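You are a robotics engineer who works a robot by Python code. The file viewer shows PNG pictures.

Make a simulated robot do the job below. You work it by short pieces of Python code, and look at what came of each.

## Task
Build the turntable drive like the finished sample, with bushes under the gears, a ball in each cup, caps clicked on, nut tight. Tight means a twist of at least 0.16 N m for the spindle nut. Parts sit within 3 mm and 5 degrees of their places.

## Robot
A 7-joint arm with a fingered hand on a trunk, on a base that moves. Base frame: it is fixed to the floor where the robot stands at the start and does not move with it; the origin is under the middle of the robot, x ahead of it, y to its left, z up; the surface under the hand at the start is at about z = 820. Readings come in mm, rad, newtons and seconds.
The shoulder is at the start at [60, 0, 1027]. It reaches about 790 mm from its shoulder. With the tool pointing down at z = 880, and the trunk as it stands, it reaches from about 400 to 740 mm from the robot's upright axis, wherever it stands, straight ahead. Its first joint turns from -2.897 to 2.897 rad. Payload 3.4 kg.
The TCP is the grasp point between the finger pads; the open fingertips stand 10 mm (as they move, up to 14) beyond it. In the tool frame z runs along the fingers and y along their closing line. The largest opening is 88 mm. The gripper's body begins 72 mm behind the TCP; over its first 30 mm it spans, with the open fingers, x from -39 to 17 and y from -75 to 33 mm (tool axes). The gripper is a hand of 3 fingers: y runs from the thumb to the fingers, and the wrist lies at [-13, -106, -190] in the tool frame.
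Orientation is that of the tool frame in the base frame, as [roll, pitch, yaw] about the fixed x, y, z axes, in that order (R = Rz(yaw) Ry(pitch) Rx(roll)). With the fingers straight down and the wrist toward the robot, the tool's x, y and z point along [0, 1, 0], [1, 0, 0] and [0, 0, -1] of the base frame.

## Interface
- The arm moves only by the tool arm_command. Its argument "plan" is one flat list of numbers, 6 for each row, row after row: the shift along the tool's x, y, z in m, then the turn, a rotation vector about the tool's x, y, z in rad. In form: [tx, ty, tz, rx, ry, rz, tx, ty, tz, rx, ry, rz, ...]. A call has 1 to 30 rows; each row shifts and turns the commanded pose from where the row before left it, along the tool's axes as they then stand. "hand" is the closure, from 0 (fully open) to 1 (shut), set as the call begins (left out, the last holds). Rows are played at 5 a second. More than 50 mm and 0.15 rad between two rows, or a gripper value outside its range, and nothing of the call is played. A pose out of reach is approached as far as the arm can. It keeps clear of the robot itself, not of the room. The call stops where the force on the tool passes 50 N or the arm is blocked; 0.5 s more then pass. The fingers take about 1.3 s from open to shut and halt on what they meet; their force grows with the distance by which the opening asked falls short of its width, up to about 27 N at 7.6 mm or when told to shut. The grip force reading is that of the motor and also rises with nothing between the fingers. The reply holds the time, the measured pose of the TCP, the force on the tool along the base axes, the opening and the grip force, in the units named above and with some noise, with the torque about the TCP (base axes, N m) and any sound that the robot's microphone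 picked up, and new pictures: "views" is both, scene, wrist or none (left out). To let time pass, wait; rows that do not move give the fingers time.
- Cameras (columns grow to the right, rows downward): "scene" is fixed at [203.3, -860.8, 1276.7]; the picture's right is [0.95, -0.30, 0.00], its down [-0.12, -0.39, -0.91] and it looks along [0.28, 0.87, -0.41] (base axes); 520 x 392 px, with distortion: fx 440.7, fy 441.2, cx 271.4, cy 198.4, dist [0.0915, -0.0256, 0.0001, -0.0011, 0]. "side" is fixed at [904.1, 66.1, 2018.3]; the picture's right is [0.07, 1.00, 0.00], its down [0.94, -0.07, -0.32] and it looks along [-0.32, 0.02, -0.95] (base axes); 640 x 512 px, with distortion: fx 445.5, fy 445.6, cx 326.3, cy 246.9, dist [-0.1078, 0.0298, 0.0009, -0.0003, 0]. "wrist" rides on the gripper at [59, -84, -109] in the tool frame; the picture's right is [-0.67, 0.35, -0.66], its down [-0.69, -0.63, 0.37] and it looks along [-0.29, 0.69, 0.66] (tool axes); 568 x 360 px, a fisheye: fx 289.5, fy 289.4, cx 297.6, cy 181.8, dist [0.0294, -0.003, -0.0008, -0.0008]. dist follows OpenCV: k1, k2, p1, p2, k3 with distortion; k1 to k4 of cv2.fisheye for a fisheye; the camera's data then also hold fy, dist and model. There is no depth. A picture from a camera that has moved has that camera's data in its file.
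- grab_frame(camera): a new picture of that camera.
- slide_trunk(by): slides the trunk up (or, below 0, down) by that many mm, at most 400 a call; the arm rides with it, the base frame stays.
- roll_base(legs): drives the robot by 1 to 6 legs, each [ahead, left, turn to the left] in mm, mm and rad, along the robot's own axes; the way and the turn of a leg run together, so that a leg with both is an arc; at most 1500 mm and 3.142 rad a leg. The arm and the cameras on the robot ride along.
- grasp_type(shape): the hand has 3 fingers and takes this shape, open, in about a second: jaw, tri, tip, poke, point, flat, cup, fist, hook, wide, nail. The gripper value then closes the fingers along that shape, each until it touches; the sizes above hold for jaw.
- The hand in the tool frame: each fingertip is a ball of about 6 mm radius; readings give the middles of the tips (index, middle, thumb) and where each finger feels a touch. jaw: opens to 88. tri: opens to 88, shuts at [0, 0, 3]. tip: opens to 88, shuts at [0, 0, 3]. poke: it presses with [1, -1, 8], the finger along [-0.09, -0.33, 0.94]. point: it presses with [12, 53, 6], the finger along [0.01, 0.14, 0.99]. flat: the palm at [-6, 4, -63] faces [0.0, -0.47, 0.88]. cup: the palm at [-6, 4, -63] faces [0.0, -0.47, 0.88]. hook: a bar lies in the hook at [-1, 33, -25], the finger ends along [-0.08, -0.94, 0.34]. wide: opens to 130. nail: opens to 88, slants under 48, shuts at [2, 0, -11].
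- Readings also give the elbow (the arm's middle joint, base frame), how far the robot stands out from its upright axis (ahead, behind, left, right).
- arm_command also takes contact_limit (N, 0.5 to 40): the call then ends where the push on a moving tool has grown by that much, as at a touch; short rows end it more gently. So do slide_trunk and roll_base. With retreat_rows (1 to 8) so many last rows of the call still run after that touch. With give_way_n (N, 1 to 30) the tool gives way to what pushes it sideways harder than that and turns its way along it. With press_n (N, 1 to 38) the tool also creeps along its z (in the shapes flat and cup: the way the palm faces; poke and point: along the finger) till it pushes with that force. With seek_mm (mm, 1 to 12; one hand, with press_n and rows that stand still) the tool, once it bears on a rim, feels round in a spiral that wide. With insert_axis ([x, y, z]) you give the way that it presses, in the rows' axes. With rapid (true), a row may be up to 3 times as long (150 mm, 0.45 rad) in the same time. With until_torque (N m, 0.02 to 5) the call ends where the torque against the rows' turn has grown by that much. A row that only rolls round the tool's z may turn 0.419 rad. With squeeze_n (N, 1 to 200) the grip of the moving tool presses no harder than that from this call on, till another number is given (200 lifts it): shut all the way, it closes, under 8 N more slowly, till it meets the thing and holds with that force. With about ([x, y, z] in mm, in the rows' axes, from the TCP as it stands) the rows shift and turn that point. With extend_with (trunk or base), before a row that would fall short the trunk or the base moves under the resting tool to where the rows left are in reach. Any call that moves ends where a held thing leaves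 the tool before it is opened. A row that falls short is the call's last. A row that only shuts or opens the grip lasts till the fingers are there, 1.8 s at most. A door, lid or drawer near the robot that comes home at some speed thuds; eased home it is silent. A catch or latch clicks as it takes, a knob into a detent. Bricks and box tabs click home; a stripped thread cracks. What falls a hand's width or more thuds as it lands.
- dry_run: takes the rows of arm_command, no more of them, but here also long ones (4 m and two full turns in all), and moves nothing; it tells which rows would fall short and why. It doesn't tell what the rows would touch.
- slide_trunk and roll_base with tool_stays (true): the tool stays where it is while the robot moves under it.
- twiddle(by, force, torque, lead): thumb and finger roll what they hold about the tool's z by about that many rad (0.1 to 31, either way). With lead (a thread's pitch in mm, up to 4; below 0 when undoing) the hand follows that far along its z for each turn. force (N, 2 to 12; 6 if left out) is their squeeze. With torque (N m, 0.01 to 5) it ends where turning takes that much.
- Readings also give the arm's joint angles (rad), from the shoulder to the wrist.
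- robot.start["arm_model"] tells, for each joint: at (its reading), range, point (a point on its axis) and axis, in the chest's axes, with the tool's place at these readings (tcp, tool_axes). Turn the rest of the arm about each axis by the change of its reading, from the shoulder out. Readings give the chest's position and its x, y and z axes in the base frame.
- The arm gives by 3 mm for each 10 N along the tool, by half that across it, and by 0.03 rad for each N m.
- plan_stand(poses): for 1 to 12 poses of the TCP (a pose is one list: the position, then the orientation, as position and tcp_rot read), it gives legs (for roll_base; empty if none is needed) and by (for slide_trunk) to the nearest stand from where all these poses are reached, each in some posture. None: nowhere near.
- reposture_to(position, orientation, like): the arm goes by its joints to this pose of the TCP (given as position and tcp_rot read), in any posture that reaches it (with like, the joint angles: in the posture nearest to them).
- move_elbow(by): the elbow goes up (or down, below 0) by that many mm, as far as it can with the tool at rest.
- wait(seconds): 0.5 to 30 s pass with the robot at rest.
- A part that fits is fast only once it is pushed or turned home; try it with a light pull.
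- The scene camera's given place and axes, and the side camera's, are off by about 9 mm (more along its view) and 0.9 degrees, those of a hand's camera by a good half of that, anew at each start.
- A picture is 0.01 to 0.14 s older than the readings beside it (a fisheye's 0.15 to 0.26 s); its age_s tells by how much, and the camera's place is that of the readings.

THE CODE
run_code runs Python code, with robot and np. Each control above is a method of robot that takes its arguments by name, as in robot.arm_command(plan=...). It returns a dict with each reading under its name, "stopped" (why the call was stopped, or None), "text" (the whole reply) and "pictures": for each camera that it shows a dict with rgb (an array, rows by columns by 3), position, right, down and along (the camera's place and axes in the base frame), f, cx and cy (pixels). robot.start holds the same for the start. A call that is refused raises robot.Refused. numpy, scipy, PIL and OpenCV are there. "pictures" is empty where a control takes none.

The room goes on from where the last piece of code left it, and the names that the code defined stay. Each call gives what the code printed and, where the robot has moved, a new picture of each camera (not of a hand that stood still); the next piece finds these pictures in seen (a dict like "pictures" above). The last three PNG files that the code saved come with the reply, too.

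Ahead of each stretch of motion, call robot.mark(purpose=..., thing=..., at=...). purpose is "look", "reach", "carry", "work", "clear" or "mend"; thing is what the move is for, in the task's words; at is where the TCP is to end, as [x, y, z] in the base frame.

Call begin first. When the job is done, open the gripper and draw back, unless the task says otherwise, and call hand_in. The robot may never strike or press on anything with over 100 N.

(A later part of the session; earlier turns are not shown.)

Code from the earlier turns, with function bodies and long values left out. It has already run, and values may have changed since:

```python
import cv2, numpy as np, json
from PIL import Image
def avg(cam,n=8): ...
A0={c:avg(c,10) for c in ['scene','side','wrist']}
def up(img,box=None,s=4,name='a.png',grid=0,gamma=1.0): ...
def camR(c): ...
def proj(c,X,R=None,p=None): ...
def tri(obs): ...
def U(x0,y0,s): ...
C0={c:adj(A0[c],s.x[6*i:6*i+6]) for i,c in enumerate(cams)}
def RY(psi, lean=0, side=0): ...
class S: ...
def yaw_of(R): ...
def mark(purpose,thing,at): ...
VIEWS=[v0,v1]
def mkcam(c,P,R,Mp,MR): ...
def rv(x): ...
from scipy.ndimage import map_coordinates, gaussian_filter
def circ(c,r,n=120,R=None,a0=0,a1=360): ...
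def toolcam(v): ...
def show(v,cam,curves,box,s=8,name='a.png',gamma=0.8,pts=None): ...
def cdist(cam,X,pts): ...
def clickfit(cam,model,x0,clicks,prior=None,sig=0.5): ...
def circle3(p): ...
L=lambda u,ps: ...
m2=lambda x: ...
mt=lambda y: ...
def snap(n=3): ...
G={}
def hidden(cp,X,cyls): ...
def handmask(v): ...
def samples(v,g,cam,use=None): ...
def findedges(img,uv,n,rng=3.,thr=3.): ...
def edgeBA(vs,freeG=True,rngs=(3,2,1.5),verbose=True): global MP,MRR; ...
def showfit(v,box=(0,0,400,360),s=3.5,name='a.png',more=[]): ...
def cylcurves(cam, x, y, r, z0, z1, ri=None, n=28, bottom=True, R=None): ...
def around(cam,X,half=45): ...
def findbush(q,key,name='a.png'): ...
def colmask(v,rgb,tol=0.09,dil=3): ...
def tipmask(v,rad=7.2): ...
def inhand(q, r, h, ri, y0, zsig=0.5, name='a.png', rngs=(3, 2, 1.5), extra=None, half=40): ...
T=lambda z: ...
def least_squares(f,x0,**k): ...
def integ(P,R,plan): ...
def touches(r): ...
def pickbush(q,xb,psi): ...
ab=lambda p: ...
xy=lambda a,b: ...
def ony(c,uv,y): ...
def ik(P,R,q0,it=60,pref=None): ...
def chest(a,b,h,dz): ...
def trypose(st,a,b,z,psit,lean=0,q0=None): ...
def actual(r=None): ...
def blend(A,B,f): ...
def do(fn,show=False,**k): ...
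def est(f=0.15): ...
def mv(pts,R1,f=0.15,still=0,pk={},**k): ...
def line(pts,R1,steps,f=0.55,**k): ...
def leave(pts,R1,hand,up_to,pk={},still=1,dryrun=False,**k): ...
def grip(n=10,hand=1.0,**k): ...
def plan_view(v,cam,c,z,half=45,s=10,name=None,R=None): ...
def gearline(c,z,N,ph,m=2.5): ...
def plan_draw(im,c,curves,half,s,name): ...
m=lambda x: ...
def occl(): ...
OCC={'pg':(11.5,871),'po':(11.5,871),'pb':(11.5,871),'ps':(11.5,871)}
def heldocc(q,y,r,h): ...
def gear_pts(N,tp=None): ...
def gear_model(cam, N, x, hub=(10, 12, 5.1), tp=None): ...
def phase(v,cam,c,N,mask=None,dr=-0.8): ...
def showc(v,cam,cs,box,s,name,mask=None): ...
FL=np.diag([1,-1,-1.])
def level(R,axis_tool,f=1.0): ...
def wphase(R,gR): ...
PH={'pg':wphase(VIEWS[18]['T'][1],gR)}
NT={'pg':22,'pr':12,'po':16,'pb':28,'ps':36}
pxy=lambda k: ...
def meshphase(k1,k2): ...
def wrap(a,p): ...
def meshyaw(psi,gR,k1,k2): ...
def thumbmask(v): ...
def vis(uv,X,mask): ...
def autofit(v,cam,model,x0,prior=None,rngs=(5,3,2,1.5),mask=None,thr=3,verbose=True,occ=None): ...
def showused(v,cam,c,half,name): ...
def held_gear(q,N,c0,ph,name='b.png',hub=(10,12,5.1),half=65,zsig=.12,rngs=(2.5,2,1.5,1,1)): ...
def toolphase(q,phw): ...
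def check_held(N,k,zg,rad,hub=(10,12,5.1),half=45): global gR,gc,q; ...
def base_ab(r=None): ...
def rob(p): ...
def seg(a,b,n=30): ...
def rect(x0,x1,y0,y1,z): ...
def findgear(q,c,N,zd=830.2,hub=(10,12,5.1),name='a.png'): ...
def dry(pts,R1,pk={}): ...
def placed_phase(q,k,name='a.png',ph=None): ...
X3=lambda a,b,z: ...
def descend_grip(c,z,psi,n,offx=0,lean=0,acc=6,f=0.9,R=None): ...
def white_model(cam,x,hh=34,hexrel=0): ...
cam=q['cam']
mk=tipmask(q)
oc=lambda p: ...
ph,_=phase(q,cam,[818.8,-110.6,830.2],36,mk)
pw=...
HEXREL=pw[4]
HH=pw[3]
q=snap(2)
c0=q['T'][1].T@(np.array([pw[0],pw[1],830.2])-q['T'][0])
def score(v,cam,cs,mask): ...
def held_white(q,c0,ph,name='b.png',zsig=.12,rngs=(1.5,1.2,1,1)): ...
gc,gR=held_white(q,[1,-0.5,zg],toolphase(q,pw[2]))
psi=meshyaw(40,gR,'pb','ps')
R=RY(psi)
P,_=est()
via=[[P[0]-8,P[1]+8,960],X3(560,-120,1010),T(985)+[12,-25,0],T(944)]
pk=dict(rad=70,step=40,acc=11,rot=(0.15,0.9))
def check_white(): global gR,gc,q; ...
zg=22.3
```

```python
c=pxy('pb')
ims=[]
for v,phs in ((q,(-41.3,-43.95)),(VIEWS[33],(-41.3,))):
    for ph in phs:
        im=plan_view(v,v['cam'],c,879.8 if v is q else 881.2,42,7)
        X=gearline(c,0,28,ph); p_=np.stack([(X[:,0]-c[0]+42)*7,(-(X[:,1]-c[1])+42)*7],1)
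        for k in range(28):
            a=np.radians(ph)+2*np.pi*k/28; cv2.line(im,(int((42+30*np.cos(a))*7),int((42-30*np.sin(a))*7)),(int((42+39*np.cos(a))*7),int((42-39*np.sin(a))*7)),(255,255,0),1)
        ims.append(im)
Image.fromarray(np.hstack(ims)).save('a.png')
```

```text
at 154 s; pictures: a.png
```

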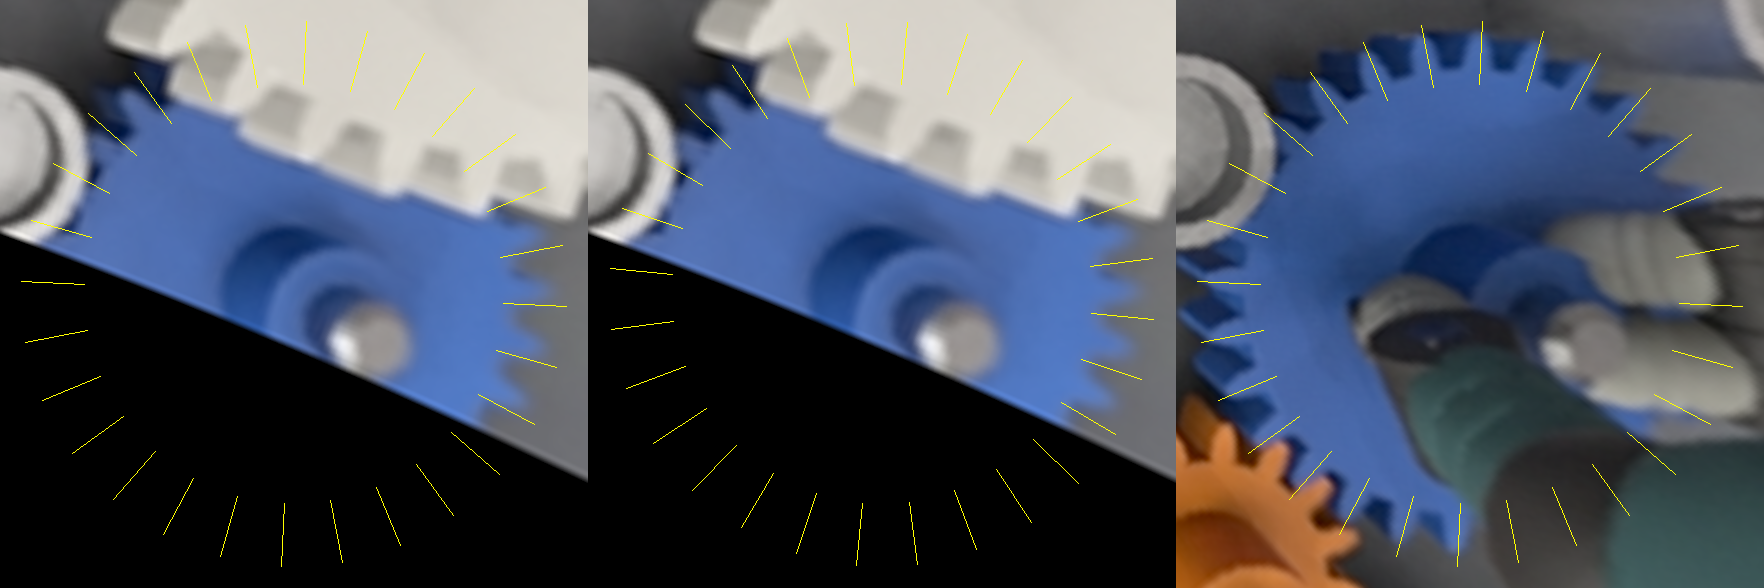

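```python
q['extra']+= [(G['c1x'],G['c1y'],12.5,859,896)]
p=placed_phase(q,'pb',ph=-37.6); PH['pb']=p[0]
psi=meshyaw(yaw_of(q['T'][1]),gR,'pb','ps'); print(psi)
off=gc-10*gR[:,2]; R=level(RY(psi),gR[:,2],0.5)
r=line([T(939.5),T(925),T(884),T(869.6)],R,[2,4,9,4],f=0.7,contact_limit=7)
check_white()
```

```text
autofit [-37.76 441.93  40.59 879.73] n 91 mad 0.15
36.82237931948596
t 158.4 P [425.5 118.2 911.3] yaw 37.1 z [0.001, -0.006, -1.0] F [0.4, -2.4, 0.7] T [-0.05, 0.01, 0.01] gap 17.1 grip 11.9 stop: stopped in row 19: the force on the tool changed by as much as was asked; the commanded pose now lies on the row's line, as far along as the tool got
    touch: [[4.7, 10.8, 2.5], [-5.8, 8.6, 3.8], [0.2, -13.8, 1.6]] | joints allow a turn about the tool's z of: [0.175, -2.618] | stopped in row 19: the force on the tool changed by as much as was asked; the commanded pose now lies on the row's line, as far along as the tool got
    cmd reset; act-cmd [-1.68 -0.13  8.94]
    aim [425.27 117.19 901.7 ] act-aim [-0.41  0.22  8.89]
view 37 meas [425.5 118.2 911.3] fk [425.31 116.61 910.08] cam [425.15 117.37 908.83]
n 176 mad 0.20 D [ 0.04  0.89 -0.94 -0.03 -0.03  0.01] T [425.36 118.28 909.13]
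start [  0.13   1.89 -22.3  -83.82   0.     0.  ] 7.216217134845116
autofit [  1.14   1.16 -22.09 -82.83  -0.31   0.18] n 315 mad 0.23
bottom centre [423.86 118.32 877.04] axis [-0.01  0.    1.  ] pin [423.3  118.33]
at 158 s; pictures: scene, wrist, side, a.png, c.png
```

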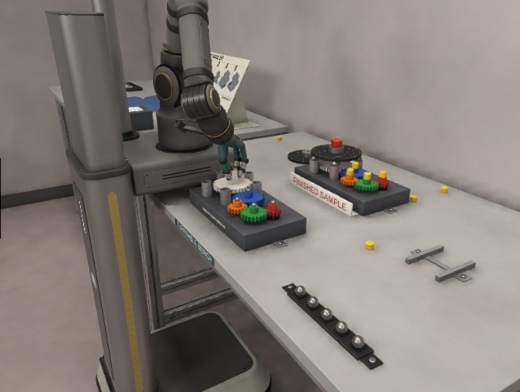

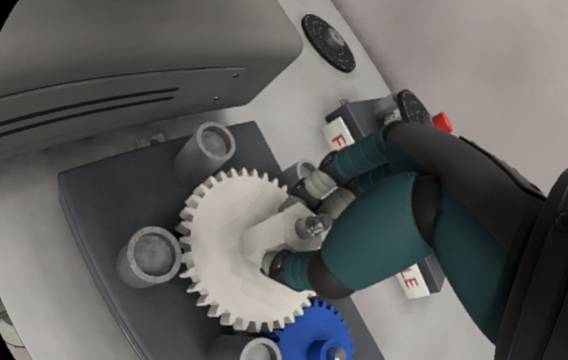

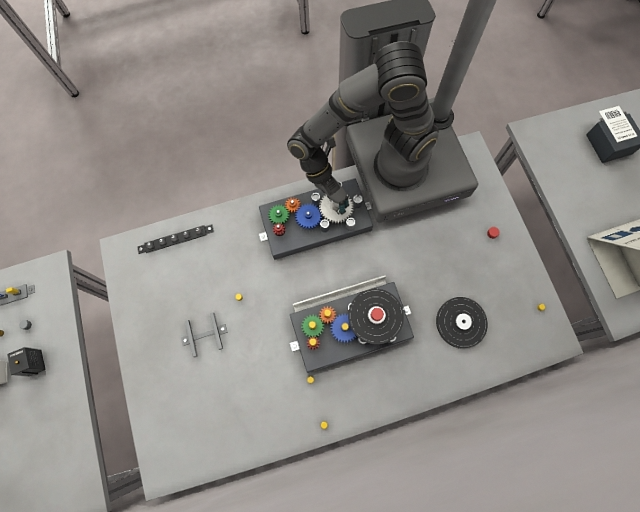

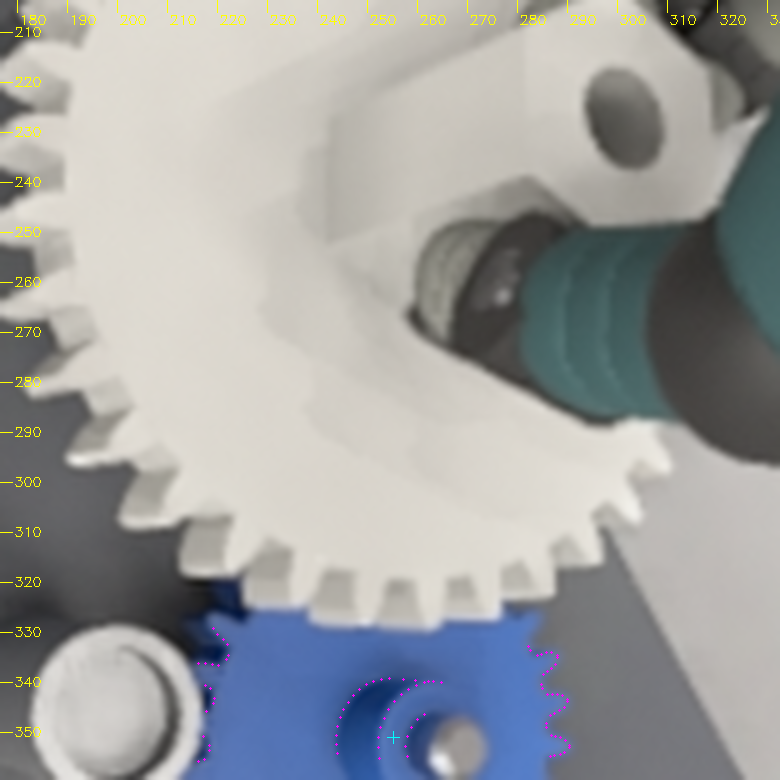

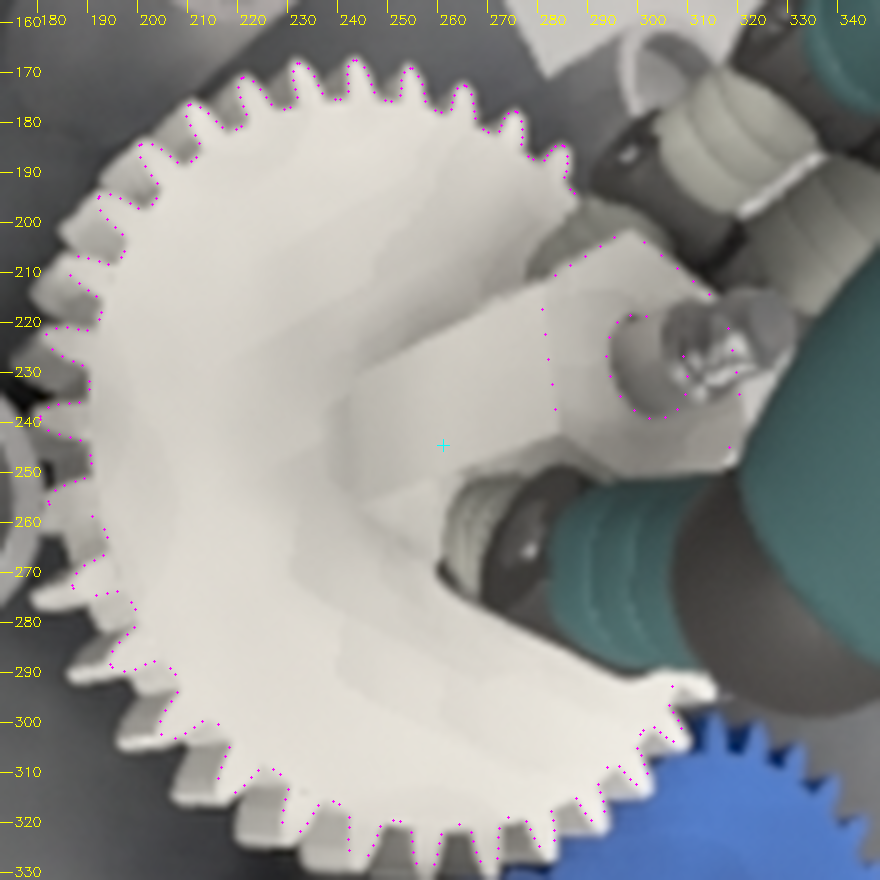

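```python
q['extra']+= [(G['c1x'],G['c1y'],12.5,859,896)]
cam=q['cam']; c=np.r_[pxy('pb'),879.8]; mk=tipmask(q)
def best_phase(q,k):
    cam=q['cam']; c=np.r_[pxy(k),879.8]; N=NT[k]; ex=[e for e in q.get('extra',[]) if np.hypot(e[0]-c[0],e[1]-c[1])>8 and e[4]>883]; out=[]
    phs=PH[k]+np.linspace(-180/N,180/N,25)
    for ph in phs:
        cs=[x for x in gear_model(cam,N,[c[0],c[1],c[2],ph,0,0],None) if not hidden(np.array(cam['position']),x,ex).any()]
        out.append(score(q,cam,cs,tipmask(q)))
    return phs[int(np.argmax(out))]
p=placed_phase(q,'pb',ph=best_phase(q,'pb')); PH['pb']=p[0]
psi=meshyaw(yaw_of(q['T'][1]),gR,'pb','ps'); print('now',yaw_of(q['T'][1]),'mesh',psi)
```

```text
autofit [-37.82 442.1   40.46 879.84] n 64 mad 0.43
now 37.0446800897826 mesh 41.87680713485456
at 158 s; pictures: a.png
```

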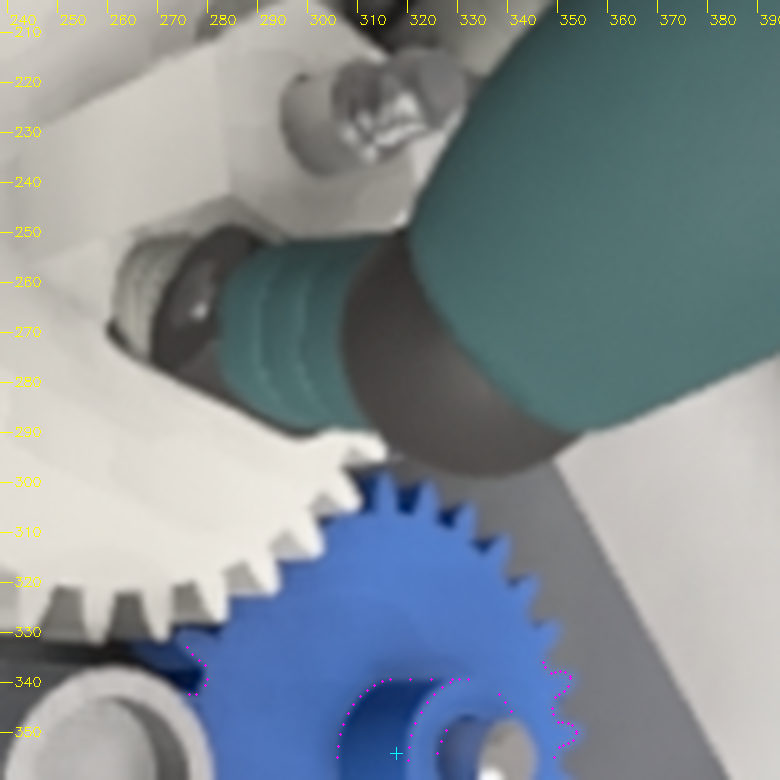

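```python
S.cmd=q['T']; P,Rq=q['T']; c=P+Rq@gc; Rz=rv([0,0,np.radians(4.85)]); P1=c+Rz@(P-c); R=Rz@Rq
mark('work','white gear',P1-[0,0,8])
r=line([P1+[0,0,3],P1+[0,0,-1.5],P1+[0,0,-7.5]],R,[2,2,3],f=1,contact_limit=7)
check_white()
```

```text
t 160.4 P [425.7 117.6 904. ] yaw 41.6 z [0.005, -0.006, -1.0] F [-2.0, -4.2, 0.3] T [-0.01, 0.02, 0.02] gap 16.5 grip 11.9 stop: None
    touch: [[4.9, 10.7, 2.9], [-5.4, 8.9, 4.2], [0.1, -12.6, 1.5]] | joints allow a turn about the tool's z of: [0.175, -2.618]
    act-cmd [ 0.39 -0.78  2.  ]
    aim [425.36 118.42 901.63] act-aim [ 0.39 -0.78  2.  ]
view 38 meas [425.7 117.6 904. ] fk [426.9  117.68 903.46] cam [424.31 117.33 902.82]
n 172 mad 0.25 D [ 0.05  0.97 -0.77 -0.04 -0.04  0.04] T [425.68 118.51 902.66]
start [  1.14   1.16 -22.3  -84.83   0.     0.  ] 7.956068312137166
autofit [  1.83   1.37 -22.09 -83.99  -0.39  -0.75] n 320 mad 0.23
bottom centre [423.57 118.89 870.55] axis [-0.   -0.01  1.  ] pin [423.3  118.33]
at 160 s; pictures: scene, wrist, side, c.png
```

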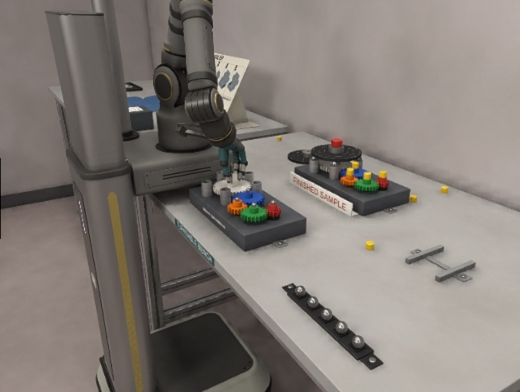

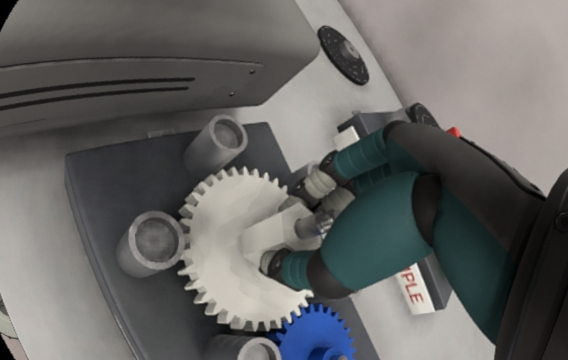

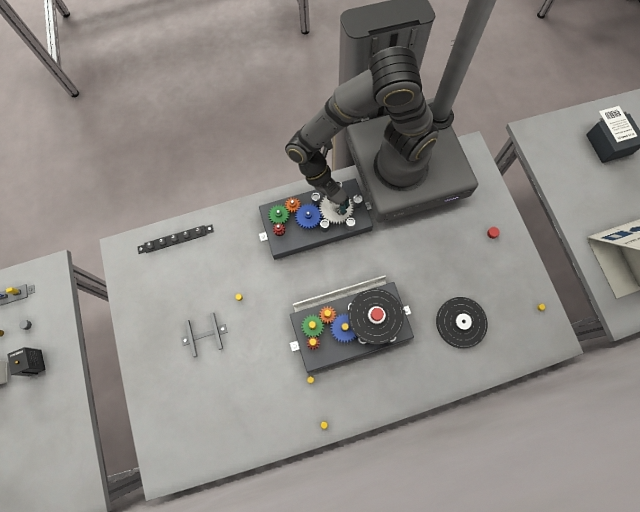

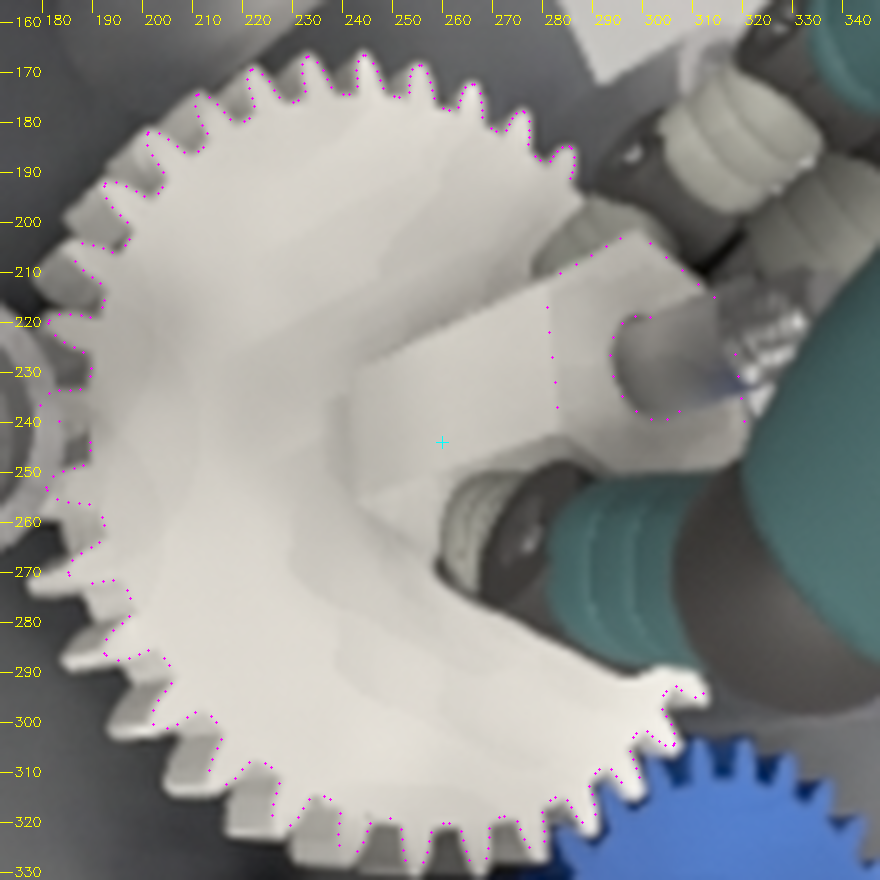

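```python
PH['ps']=wphase(q['T'][1],gR); OCC['ps']=(48,881)
u=U(150,120,4); us2=U(130,215,8)
BALL=[]
for a,b_ in zip([(600,684),(651,729),(706,777),(767,830),(832,888)],[(548,126),(450,155),(353,183),(257,212),(161,240)]):
    X=tri([(C0['scene'],u(*a)),(C0['side'],us2(*b_))]); BALL.append(X); print(X,ab(X))
show(A0['scene'],C0['scene'],[circ(X,9,R=camR(C0['scene'])) for X in BALL],(280,275,390,375),9,'a.png',0.6)
mark('clear','white gear',X3(700,-300,950))
via=[X3(560,-140,1000),X3(700,-308,945)]; pk=dict(rad=55,rot=(0.15,0.95),step=44,acc=12)
leave(via,RY(-20),0.5,995,pk=pk,dryrun=True)
```

```text
[ 447.18 -275.59  833.19] [ 369.84 -373.01]
[ 455.74 -310.8   833.07] [ 369.88 -409.25]
[ 464.15 -345.68  833.21] [ 369.85 -445.13]
[ 472.92 -380.46  832.92] [ 370.2  -480.99]
[ 481.18 -415.22  832.71] [ 370.06 -516.73]
17 every row is in reach
fingertips at the last pose, as now bent (base frame): [[768.0, -135.0, 941.0], [760.0, -148.0, 940.0], [737.0, -130.0, 942.0]]
at 160 s; pictures: scene, wrist, side, a.png
```

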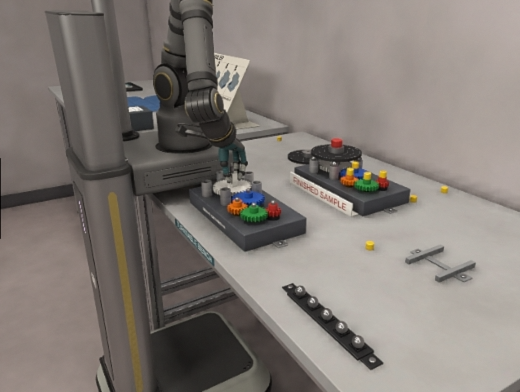

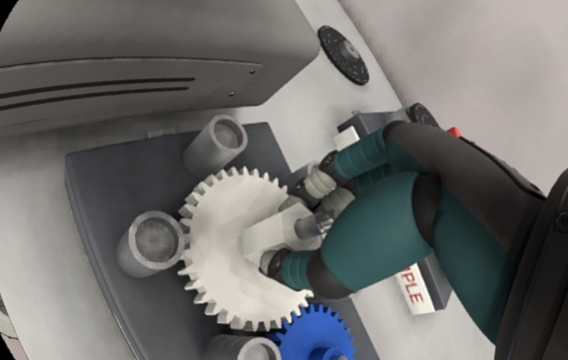

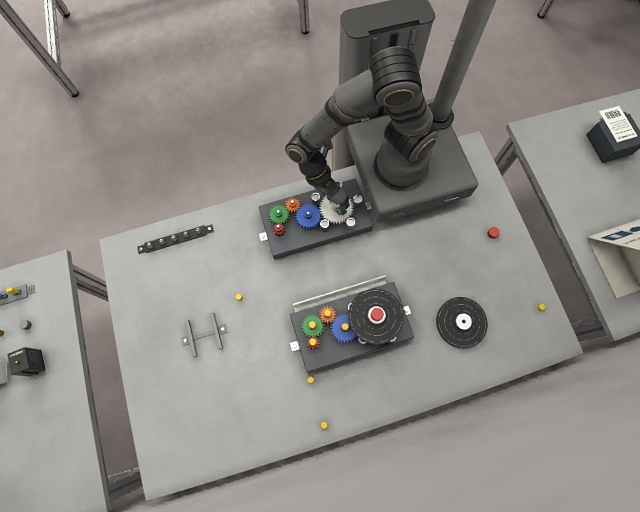

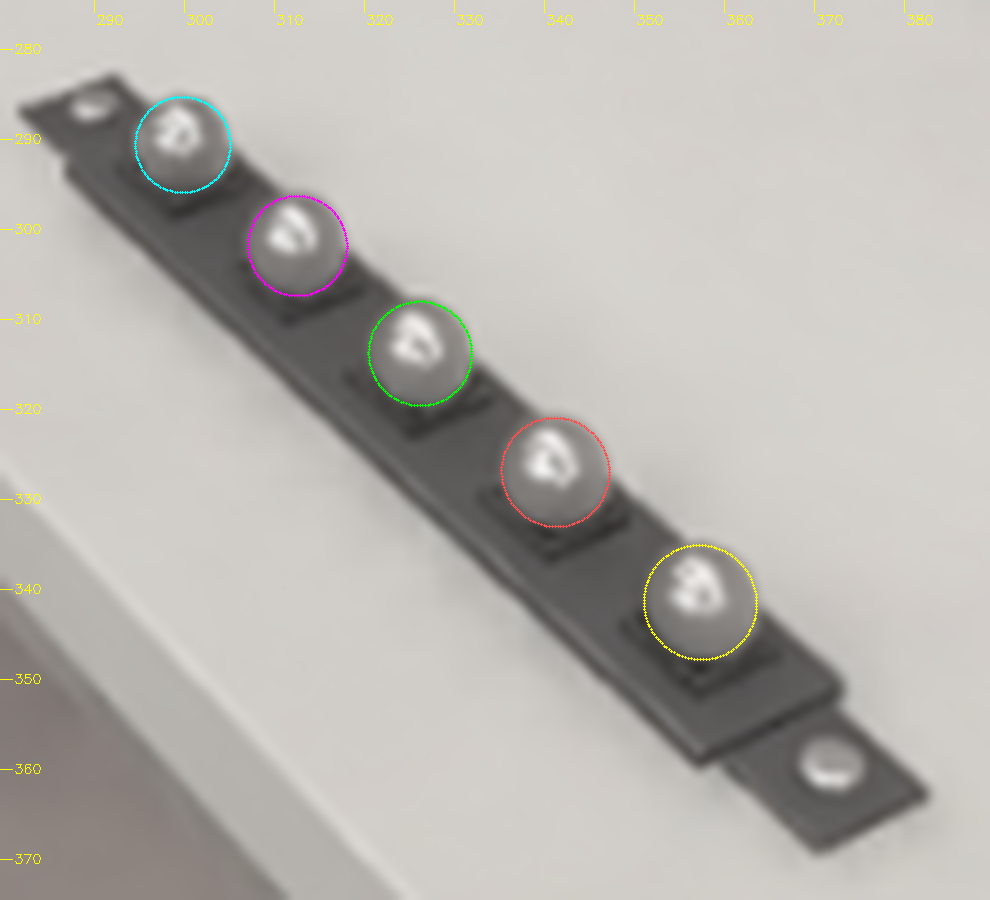

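```python
mark('reach','ball',BALL[4]+[0,0,3])
via=[X3(560,-140,1000),X3(712,-322,945)]
leave(via,RY(-20),0.5,995,pk=pk,still=0)
r=do('roll_base',legs=[[-190,0,0],[-160,-188,0]]); print(base_ab())
q=snap(); up(q['f32'],(120,120,360,360),5,'a.png',10,0.7)
sc=avg('scene',4); up(sc['f32'],(185,155,315,255),9,'b.png',10,0.8)
```

```text
t 166.3 P [ 769.3 -144.5  942.8] yaw -20.0 z [-0.002, 0.005, -1.0] F [0.0, -0.3, 0.2] T [0.03, 0.01, 0.02] gap 44.2 grip 0.1 stop: None
    joints allow a turn about the tool's z of: [1.571, -0.349]
    act-cmd [ 1.77  0.42 -1.47]
    n 17 aim [ 767.75 -145.55  945.  ] act-aim [ 1.94  0.66 -1.84] q [0.906, 1.007, -0.471, 0.998, 1.018, 0.812, -1.07]
t 169.5 P [ 471.3 -411.4  942.5] yaw -20.2 z [-0.002, 0.004, -1.0] F [0.8, -0.1, -0.2] T [-0.03, -0.03, 0.0] gap 44.2 grip 0.0 stop: None
(array([-9.37, 26.75]), np.float64(-0.48513499793094894), 1096.6, array([-11.08,  24.8 ]), np.float64(-0.4792664915041467), [422.0, 278.0, 271.0, 579.0])
view 39 meas [ 471.3 -411.4  942.5] fk [ 471.73 -409.83  941.29] cam [ 470.12 -410.25  942.93]
at 169 s; pictures: scene, wrist, side, a.png, b.png
```

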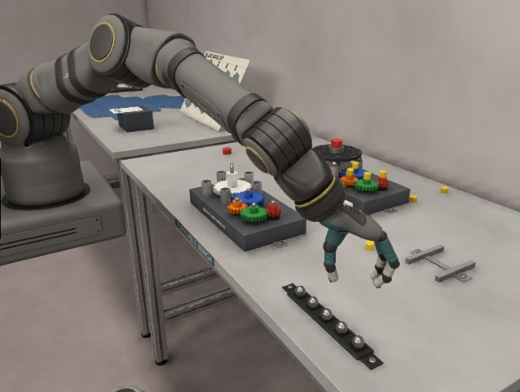

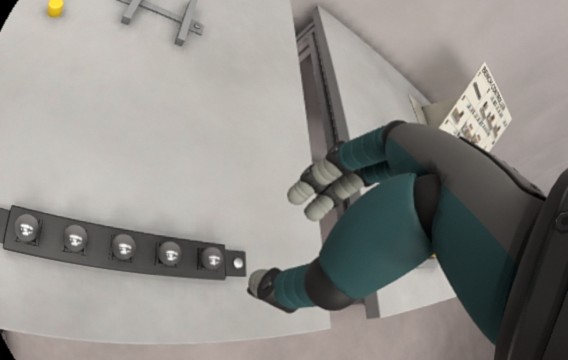

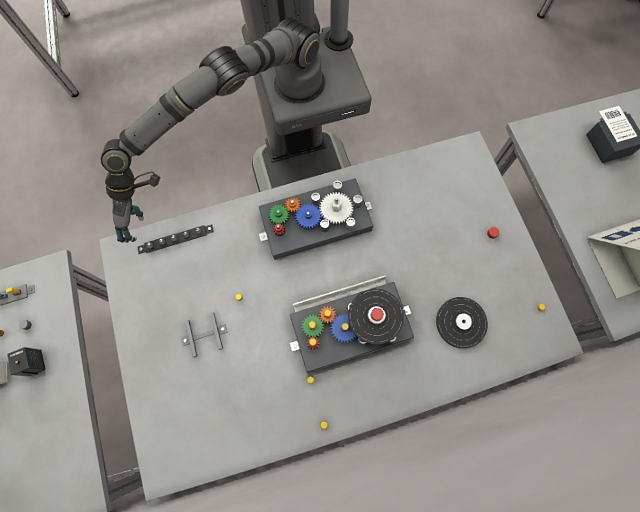

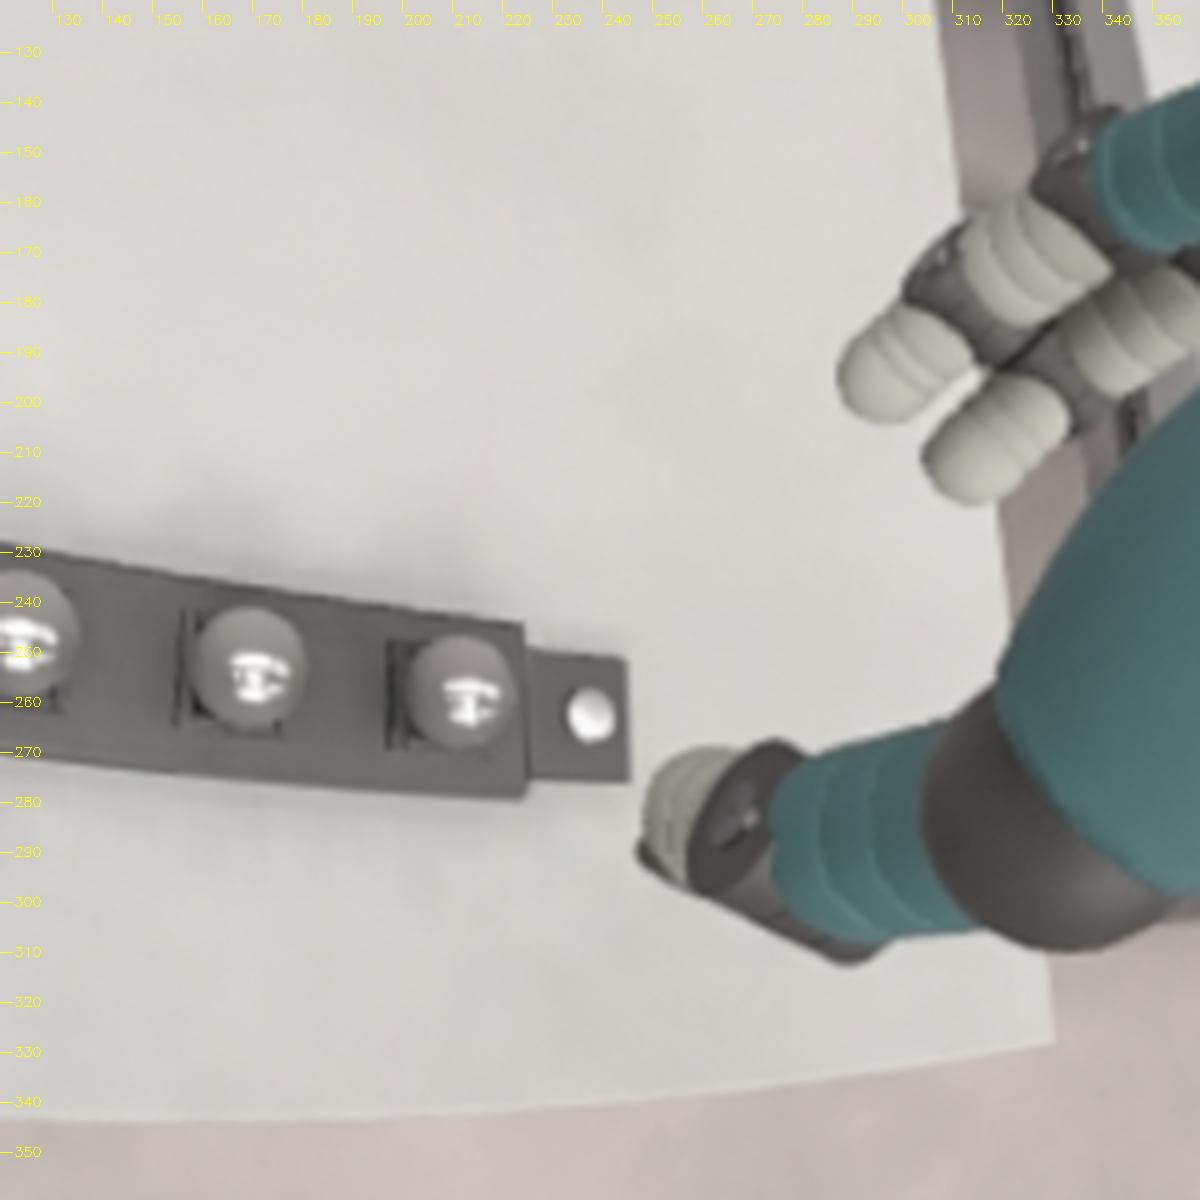

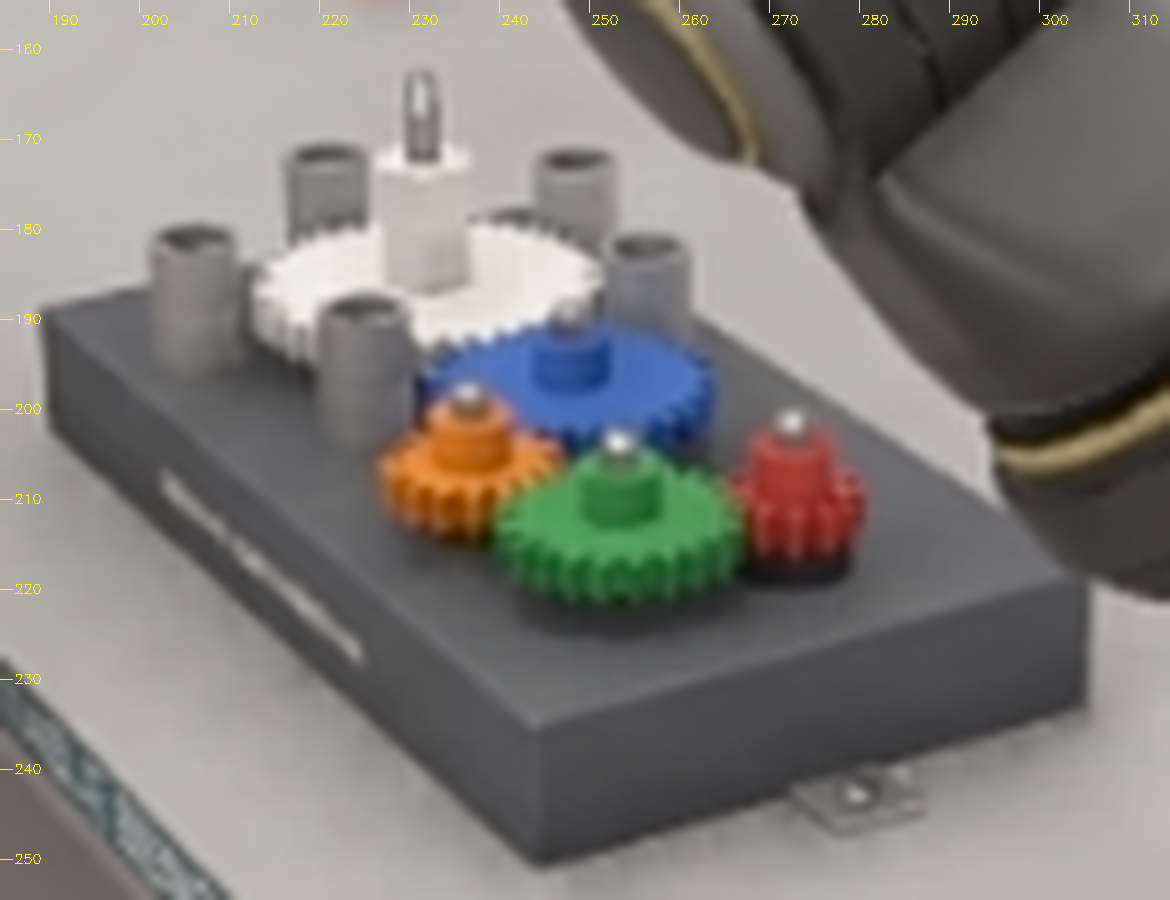

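```python
def sphere(cam,c,r,n=36):
    cp=np.array(cam['position']); d=np.array(c)-cp; D=np.linalg.norm(d); d/=D; e1=np.cross(d,[0,0,1.]); e1/=np.linalg.norm(e1); e2=np.cross(d,e1)
    return circ(cp+d*(D-r*r/D),r*np.sqrt(1-r*r/D/D),n,R=np.array([e1,e2,d]).T,a1=360-360/n)
def findball(q,c,z=833.,name=None,zs=.15,rs=.1):
    cam=q['cam']; x=autofit(q,cam,lambda x:[sphere(cam,x[:3],x[3])],np.r_[c[:2],z,9],prior=lambda x:[(x[2]-z)/zs,(x[3]-9)/rs],mask=tipmask(q),rngs=(4,2.5,1.5,1),thr=2)
    if name: showused(q,cam,x[:3],45,name)
    return x[:3]
B5=[findball(q,b_,zs=3,rs=1) for b_ in BALL]
for b_,c_ in zip(BALL,B5): print(b_, tri([(q['cam'],proj(q['cam'],c_)[0]),(C0['scene'],proj(C0['scene'],b_)[0])]))
b=BALL[4]; mark('reach','ball',b+[0,0,3])
mv([[b[0],b[1],890],[b[0],b[1],848]],RY(-20),pk=dict(rad=40,step=36,acc=10),still=1,hand=0.58)
q=snap(); xb=findball(q,b,name='a.png'); findball(q,BALL[3]); findball(q,BALL[2]); up(q['f32'],(130,150,350,330),6,'b.png',10,0.6)
```

```text
autofit [ 446.99 -276.45  832.97    8.93] n 34 mad 0.07
autofit [ 455.56 -311.48  832.96    8.9 ] n 36 mad 0.20
autofit [ 464.02 -346.76  832.97    8.93] n 34 mad 0.13
autofit [ 472.5  -381.78  832.98    8.96] n 35 mad 0.11
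autofit [ 481.1  -417.04  832.99    8.99] n 32 mad 0.13
[ 447.18 -275.59  833.19] [ 446.77 -276.69  834.02]
[ 455.74 -310.8   833.07] [ 455.41 -311.53  833.66]
[ 464.15 -345.68  833.21] [ 463.71 -346.66  834.05]
[ 472.92 -380.46  832.92] [ 472.27 -381.56  833.94]
[ 481.18 -415.22  832.71] [ 480.56 -416.54  834.06]
t 171.5 P [ 478.9 -414.2  847.4] yaw -20.2 z [-0.002, 0.004, -1.0] F [-0.7, 0.5, 0.3] T [0.02, 0.03, 0.0] gap 37.9 grip 0.1 stop: None
    joints allow a turn about the tool's z of: [1.396, -0.349]
    act-cmd [-2.18  1.18 -0.73]
    n 7 aim [ 481.18 -415.22  848.  ] act-aim [-2.2   1.16 -0.8 ] q [0.965, 1.223, -0.374, 0.895, 1.073, 0.682, -1.159]
view 40 meas [ 478.9 -414.2  847.4] fk [ 480.16 -413.92  847.2 ] cam [ 477.68 -414.19  847.19]
autofit [ 481.75 -416.63  833.02    9.12] n 36 mad 0.15
autofit [ 473.12 -381.18  833.01    9.08] n 34 mad 0.13
autofit [ 464.49 -345.77  833.01    9.05] n 35 mad 0.13
at 172 s; pictures: scene, wrist, side, a.png, b.png
```

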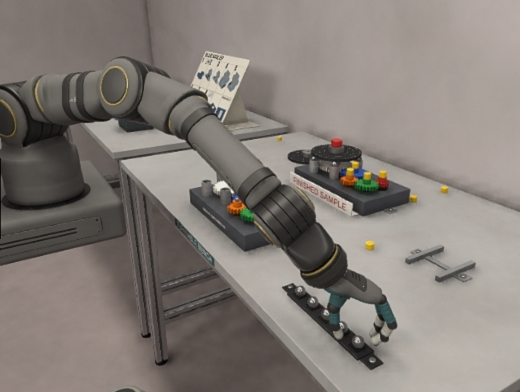

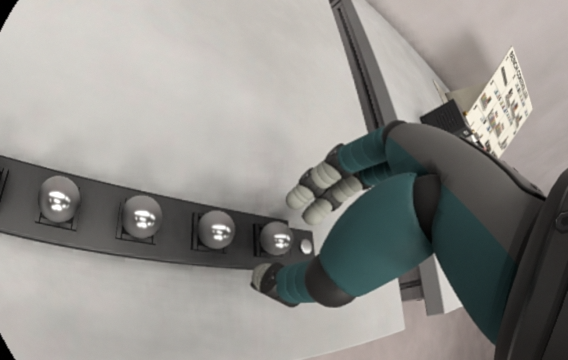

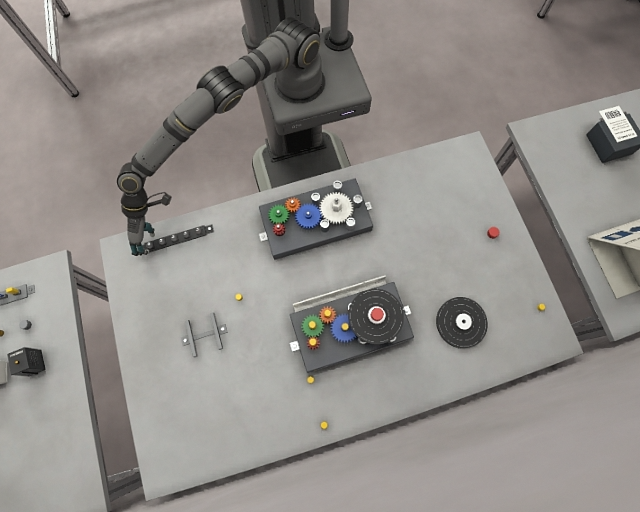

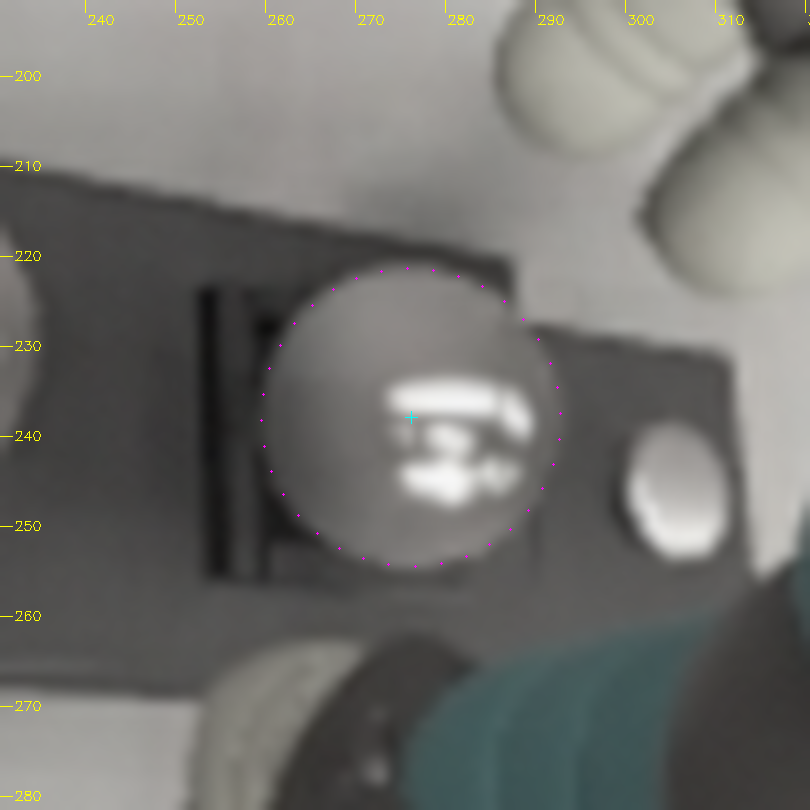

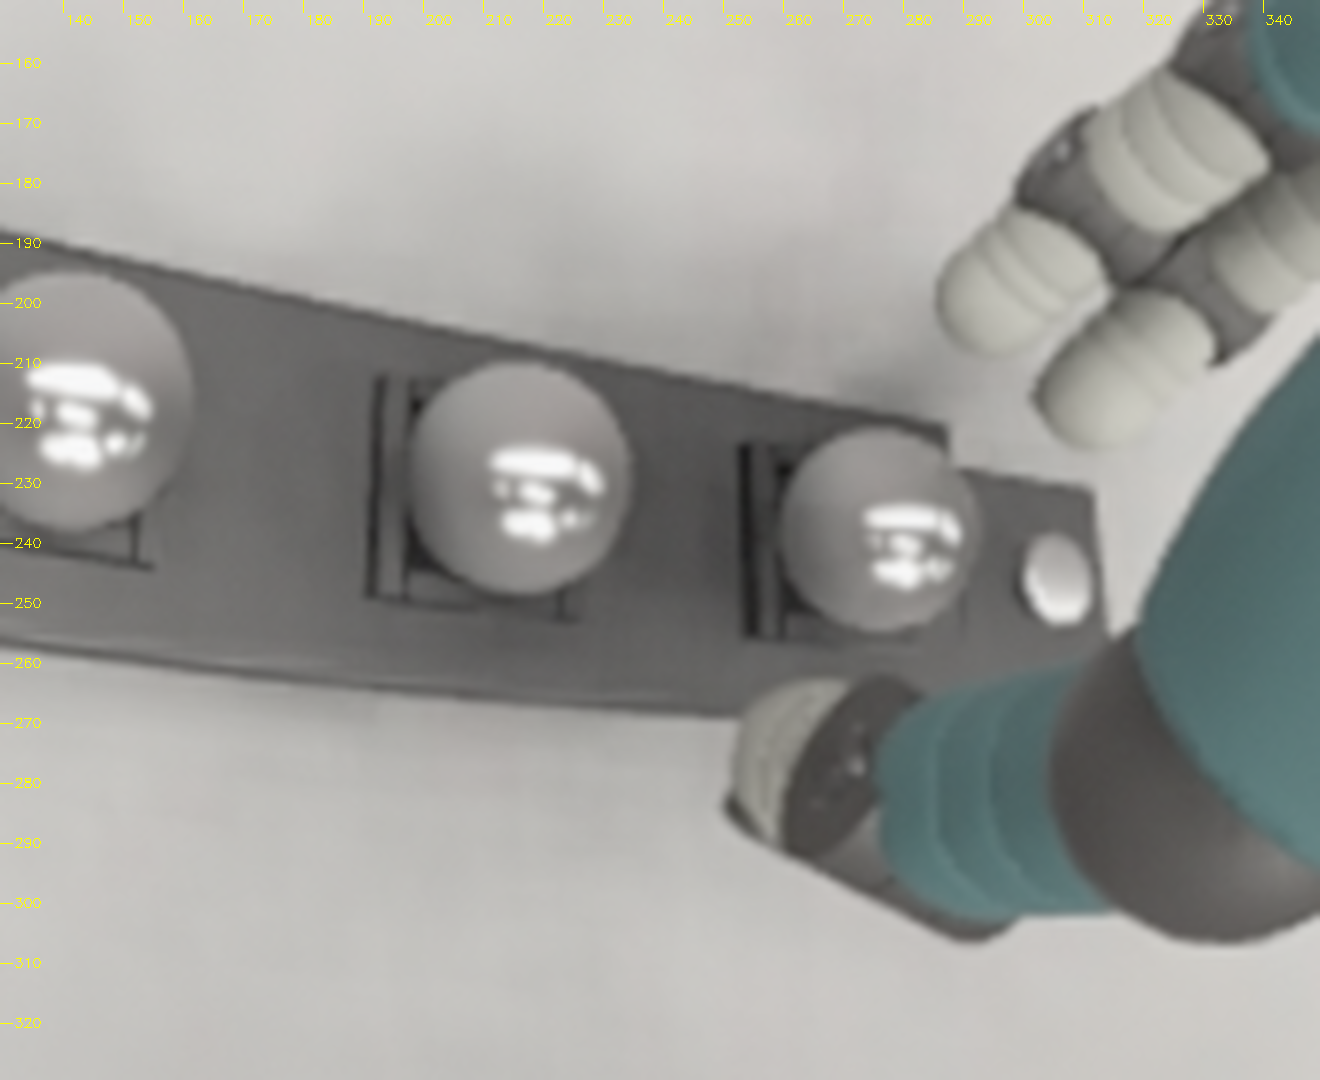

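```python
def settle(tgt,R,tol=(1.1,1.6,1.0),n=2,f=0.9):
    mv([tgt],R,f=f,pk=dict(acc=6))
    for i in range(n):
        q=snap(1); P,Rq=q['T']; e=Rq.T@(tgt-P); print('    off in tool',e)
        if (np.abs(e)<tol).all(): break
        do('arm_command',plan=[float(x) for x in np.r_[e/1000,0,0,0]])
    return q
ZB=833.7
def pickball(q,b,psi):
    xb=findball(q,b,z=ZB); R=RY(psi); tgt=np.r_[xb[:2],ZB+3.3]-R@np.array([-0.5,0,0])
    settle(tgt,R)
    r=grip(7); tt=touches(r); print('    circle',circle3(tt) if len(tt)==3 else tt)
    q=snap(2); return q,r
def held_ball(q,c0,name='b.png',zs=.3):
    cam=mkcam(q,np.zeros(3),FL,MP,MRR); c=FL@np.array(c0,float)
    x=autofit(q,cam,lambda x:[sphere(cam,x,9.05,60)],c,prior=lambda x:(x-c)/[3,3,zs],mask=tipmask(q,6.3),rngs=(4,2.5,1.5,1),thr=2)
    show(q,cam,[x[None],S.used,sphere(cam,x,9.05,20)],around(cam,x,40),9,name,0.7); return FL@x
q,r=pickball(q,b,-20); yb=held_ball(q,[-.5,0,q['T'][0][2]-ZB]); print(yb)
```

```text
autofit [ 481.4  -416.16  833.71    9.08] n 36 mad 0.14
t 172.6 P [ 482.4 -415.1  839.7] yaw -19.8 z [0.002, -0.002, -1.0] F [0.1, -0.6, 0.5] T [0.03, -0.01, -0.01] gap 37.9 grip 0.0 stop: None
    joints allow a turn about the tool's z of: [1.396, -0.175]
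    act-cmd [-0.77  1.73  1.18]
    n 3 aim [ 481.57 -415.69  837.  ] act-aim [0.97 0.85 1.69] q [0.972, 1.258, -0.365, 0.859, 1.077, 0.674, -1.164]
view 41 meas [ 482.4 -415.1  839.7] fk [ 483.78 -414.59  837.88] cam [ 480.35 -415.98  837.29]
    off in tool [-0.64 -0.42  1.29]
t 173.3 P [ 481.3 -416.4  837.4] yaw -19.8 z [0.002, -0.002, -1.0] F [0.2, -0.1, -0.1] T [-0.02, -0.03, -0.01] gap 37.9 grip 0.1 stop: None
    joints allow a turn about the tool's z of: [1.396, -0.175]
    act-cmd [-0.75  1.17  0.69]
view 42 meas [ 481.3 -416.4  837.4] fk [ 483.7  -415.34  836.64] cam [ 480.11 -417.02  836.41]
    off in tool [ 0.48 -0.31 -0.18]
t 174.9 P [ 481.1 -416.7  837.2] yaw -19.8 z [0.002, -0.002, -1.0] F [-0.2, 0.2, -0.4] T [0.02, 0.0, 0.02] gap 12.1 grip 5.1 stop: None
    mean force: [0.15, 0.16, 0.2] | touch: [[4.6, 9.0, 3.0], [-6.6, 6.5, 3.2], [0.8, -8.9, 3.1]] | joints allow a turn about the tool's z of: [1.396, -0.175]
    act-cmd [-1.26  0.51  0.48]
    tips [[5.1, 11.8, 3.6], [-9.1, 8.5, 2.5], [0.1, -14.4, 1.5]]
    circle (array([0.62, 0.49]), np.float64(9.393243723415686))
view 43 meas [ 481.1 -416.7  837.2] fk [ 482.89 -416.37  836.42] cam [ 479.86 -417.3   836.08]
autofit [ 0.68  1.67 -2.88] n 15 mad 0.09
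[ 0.68 -1.67  2.88]
at 175 s; pictures: scene, wrist, side, b.png
```

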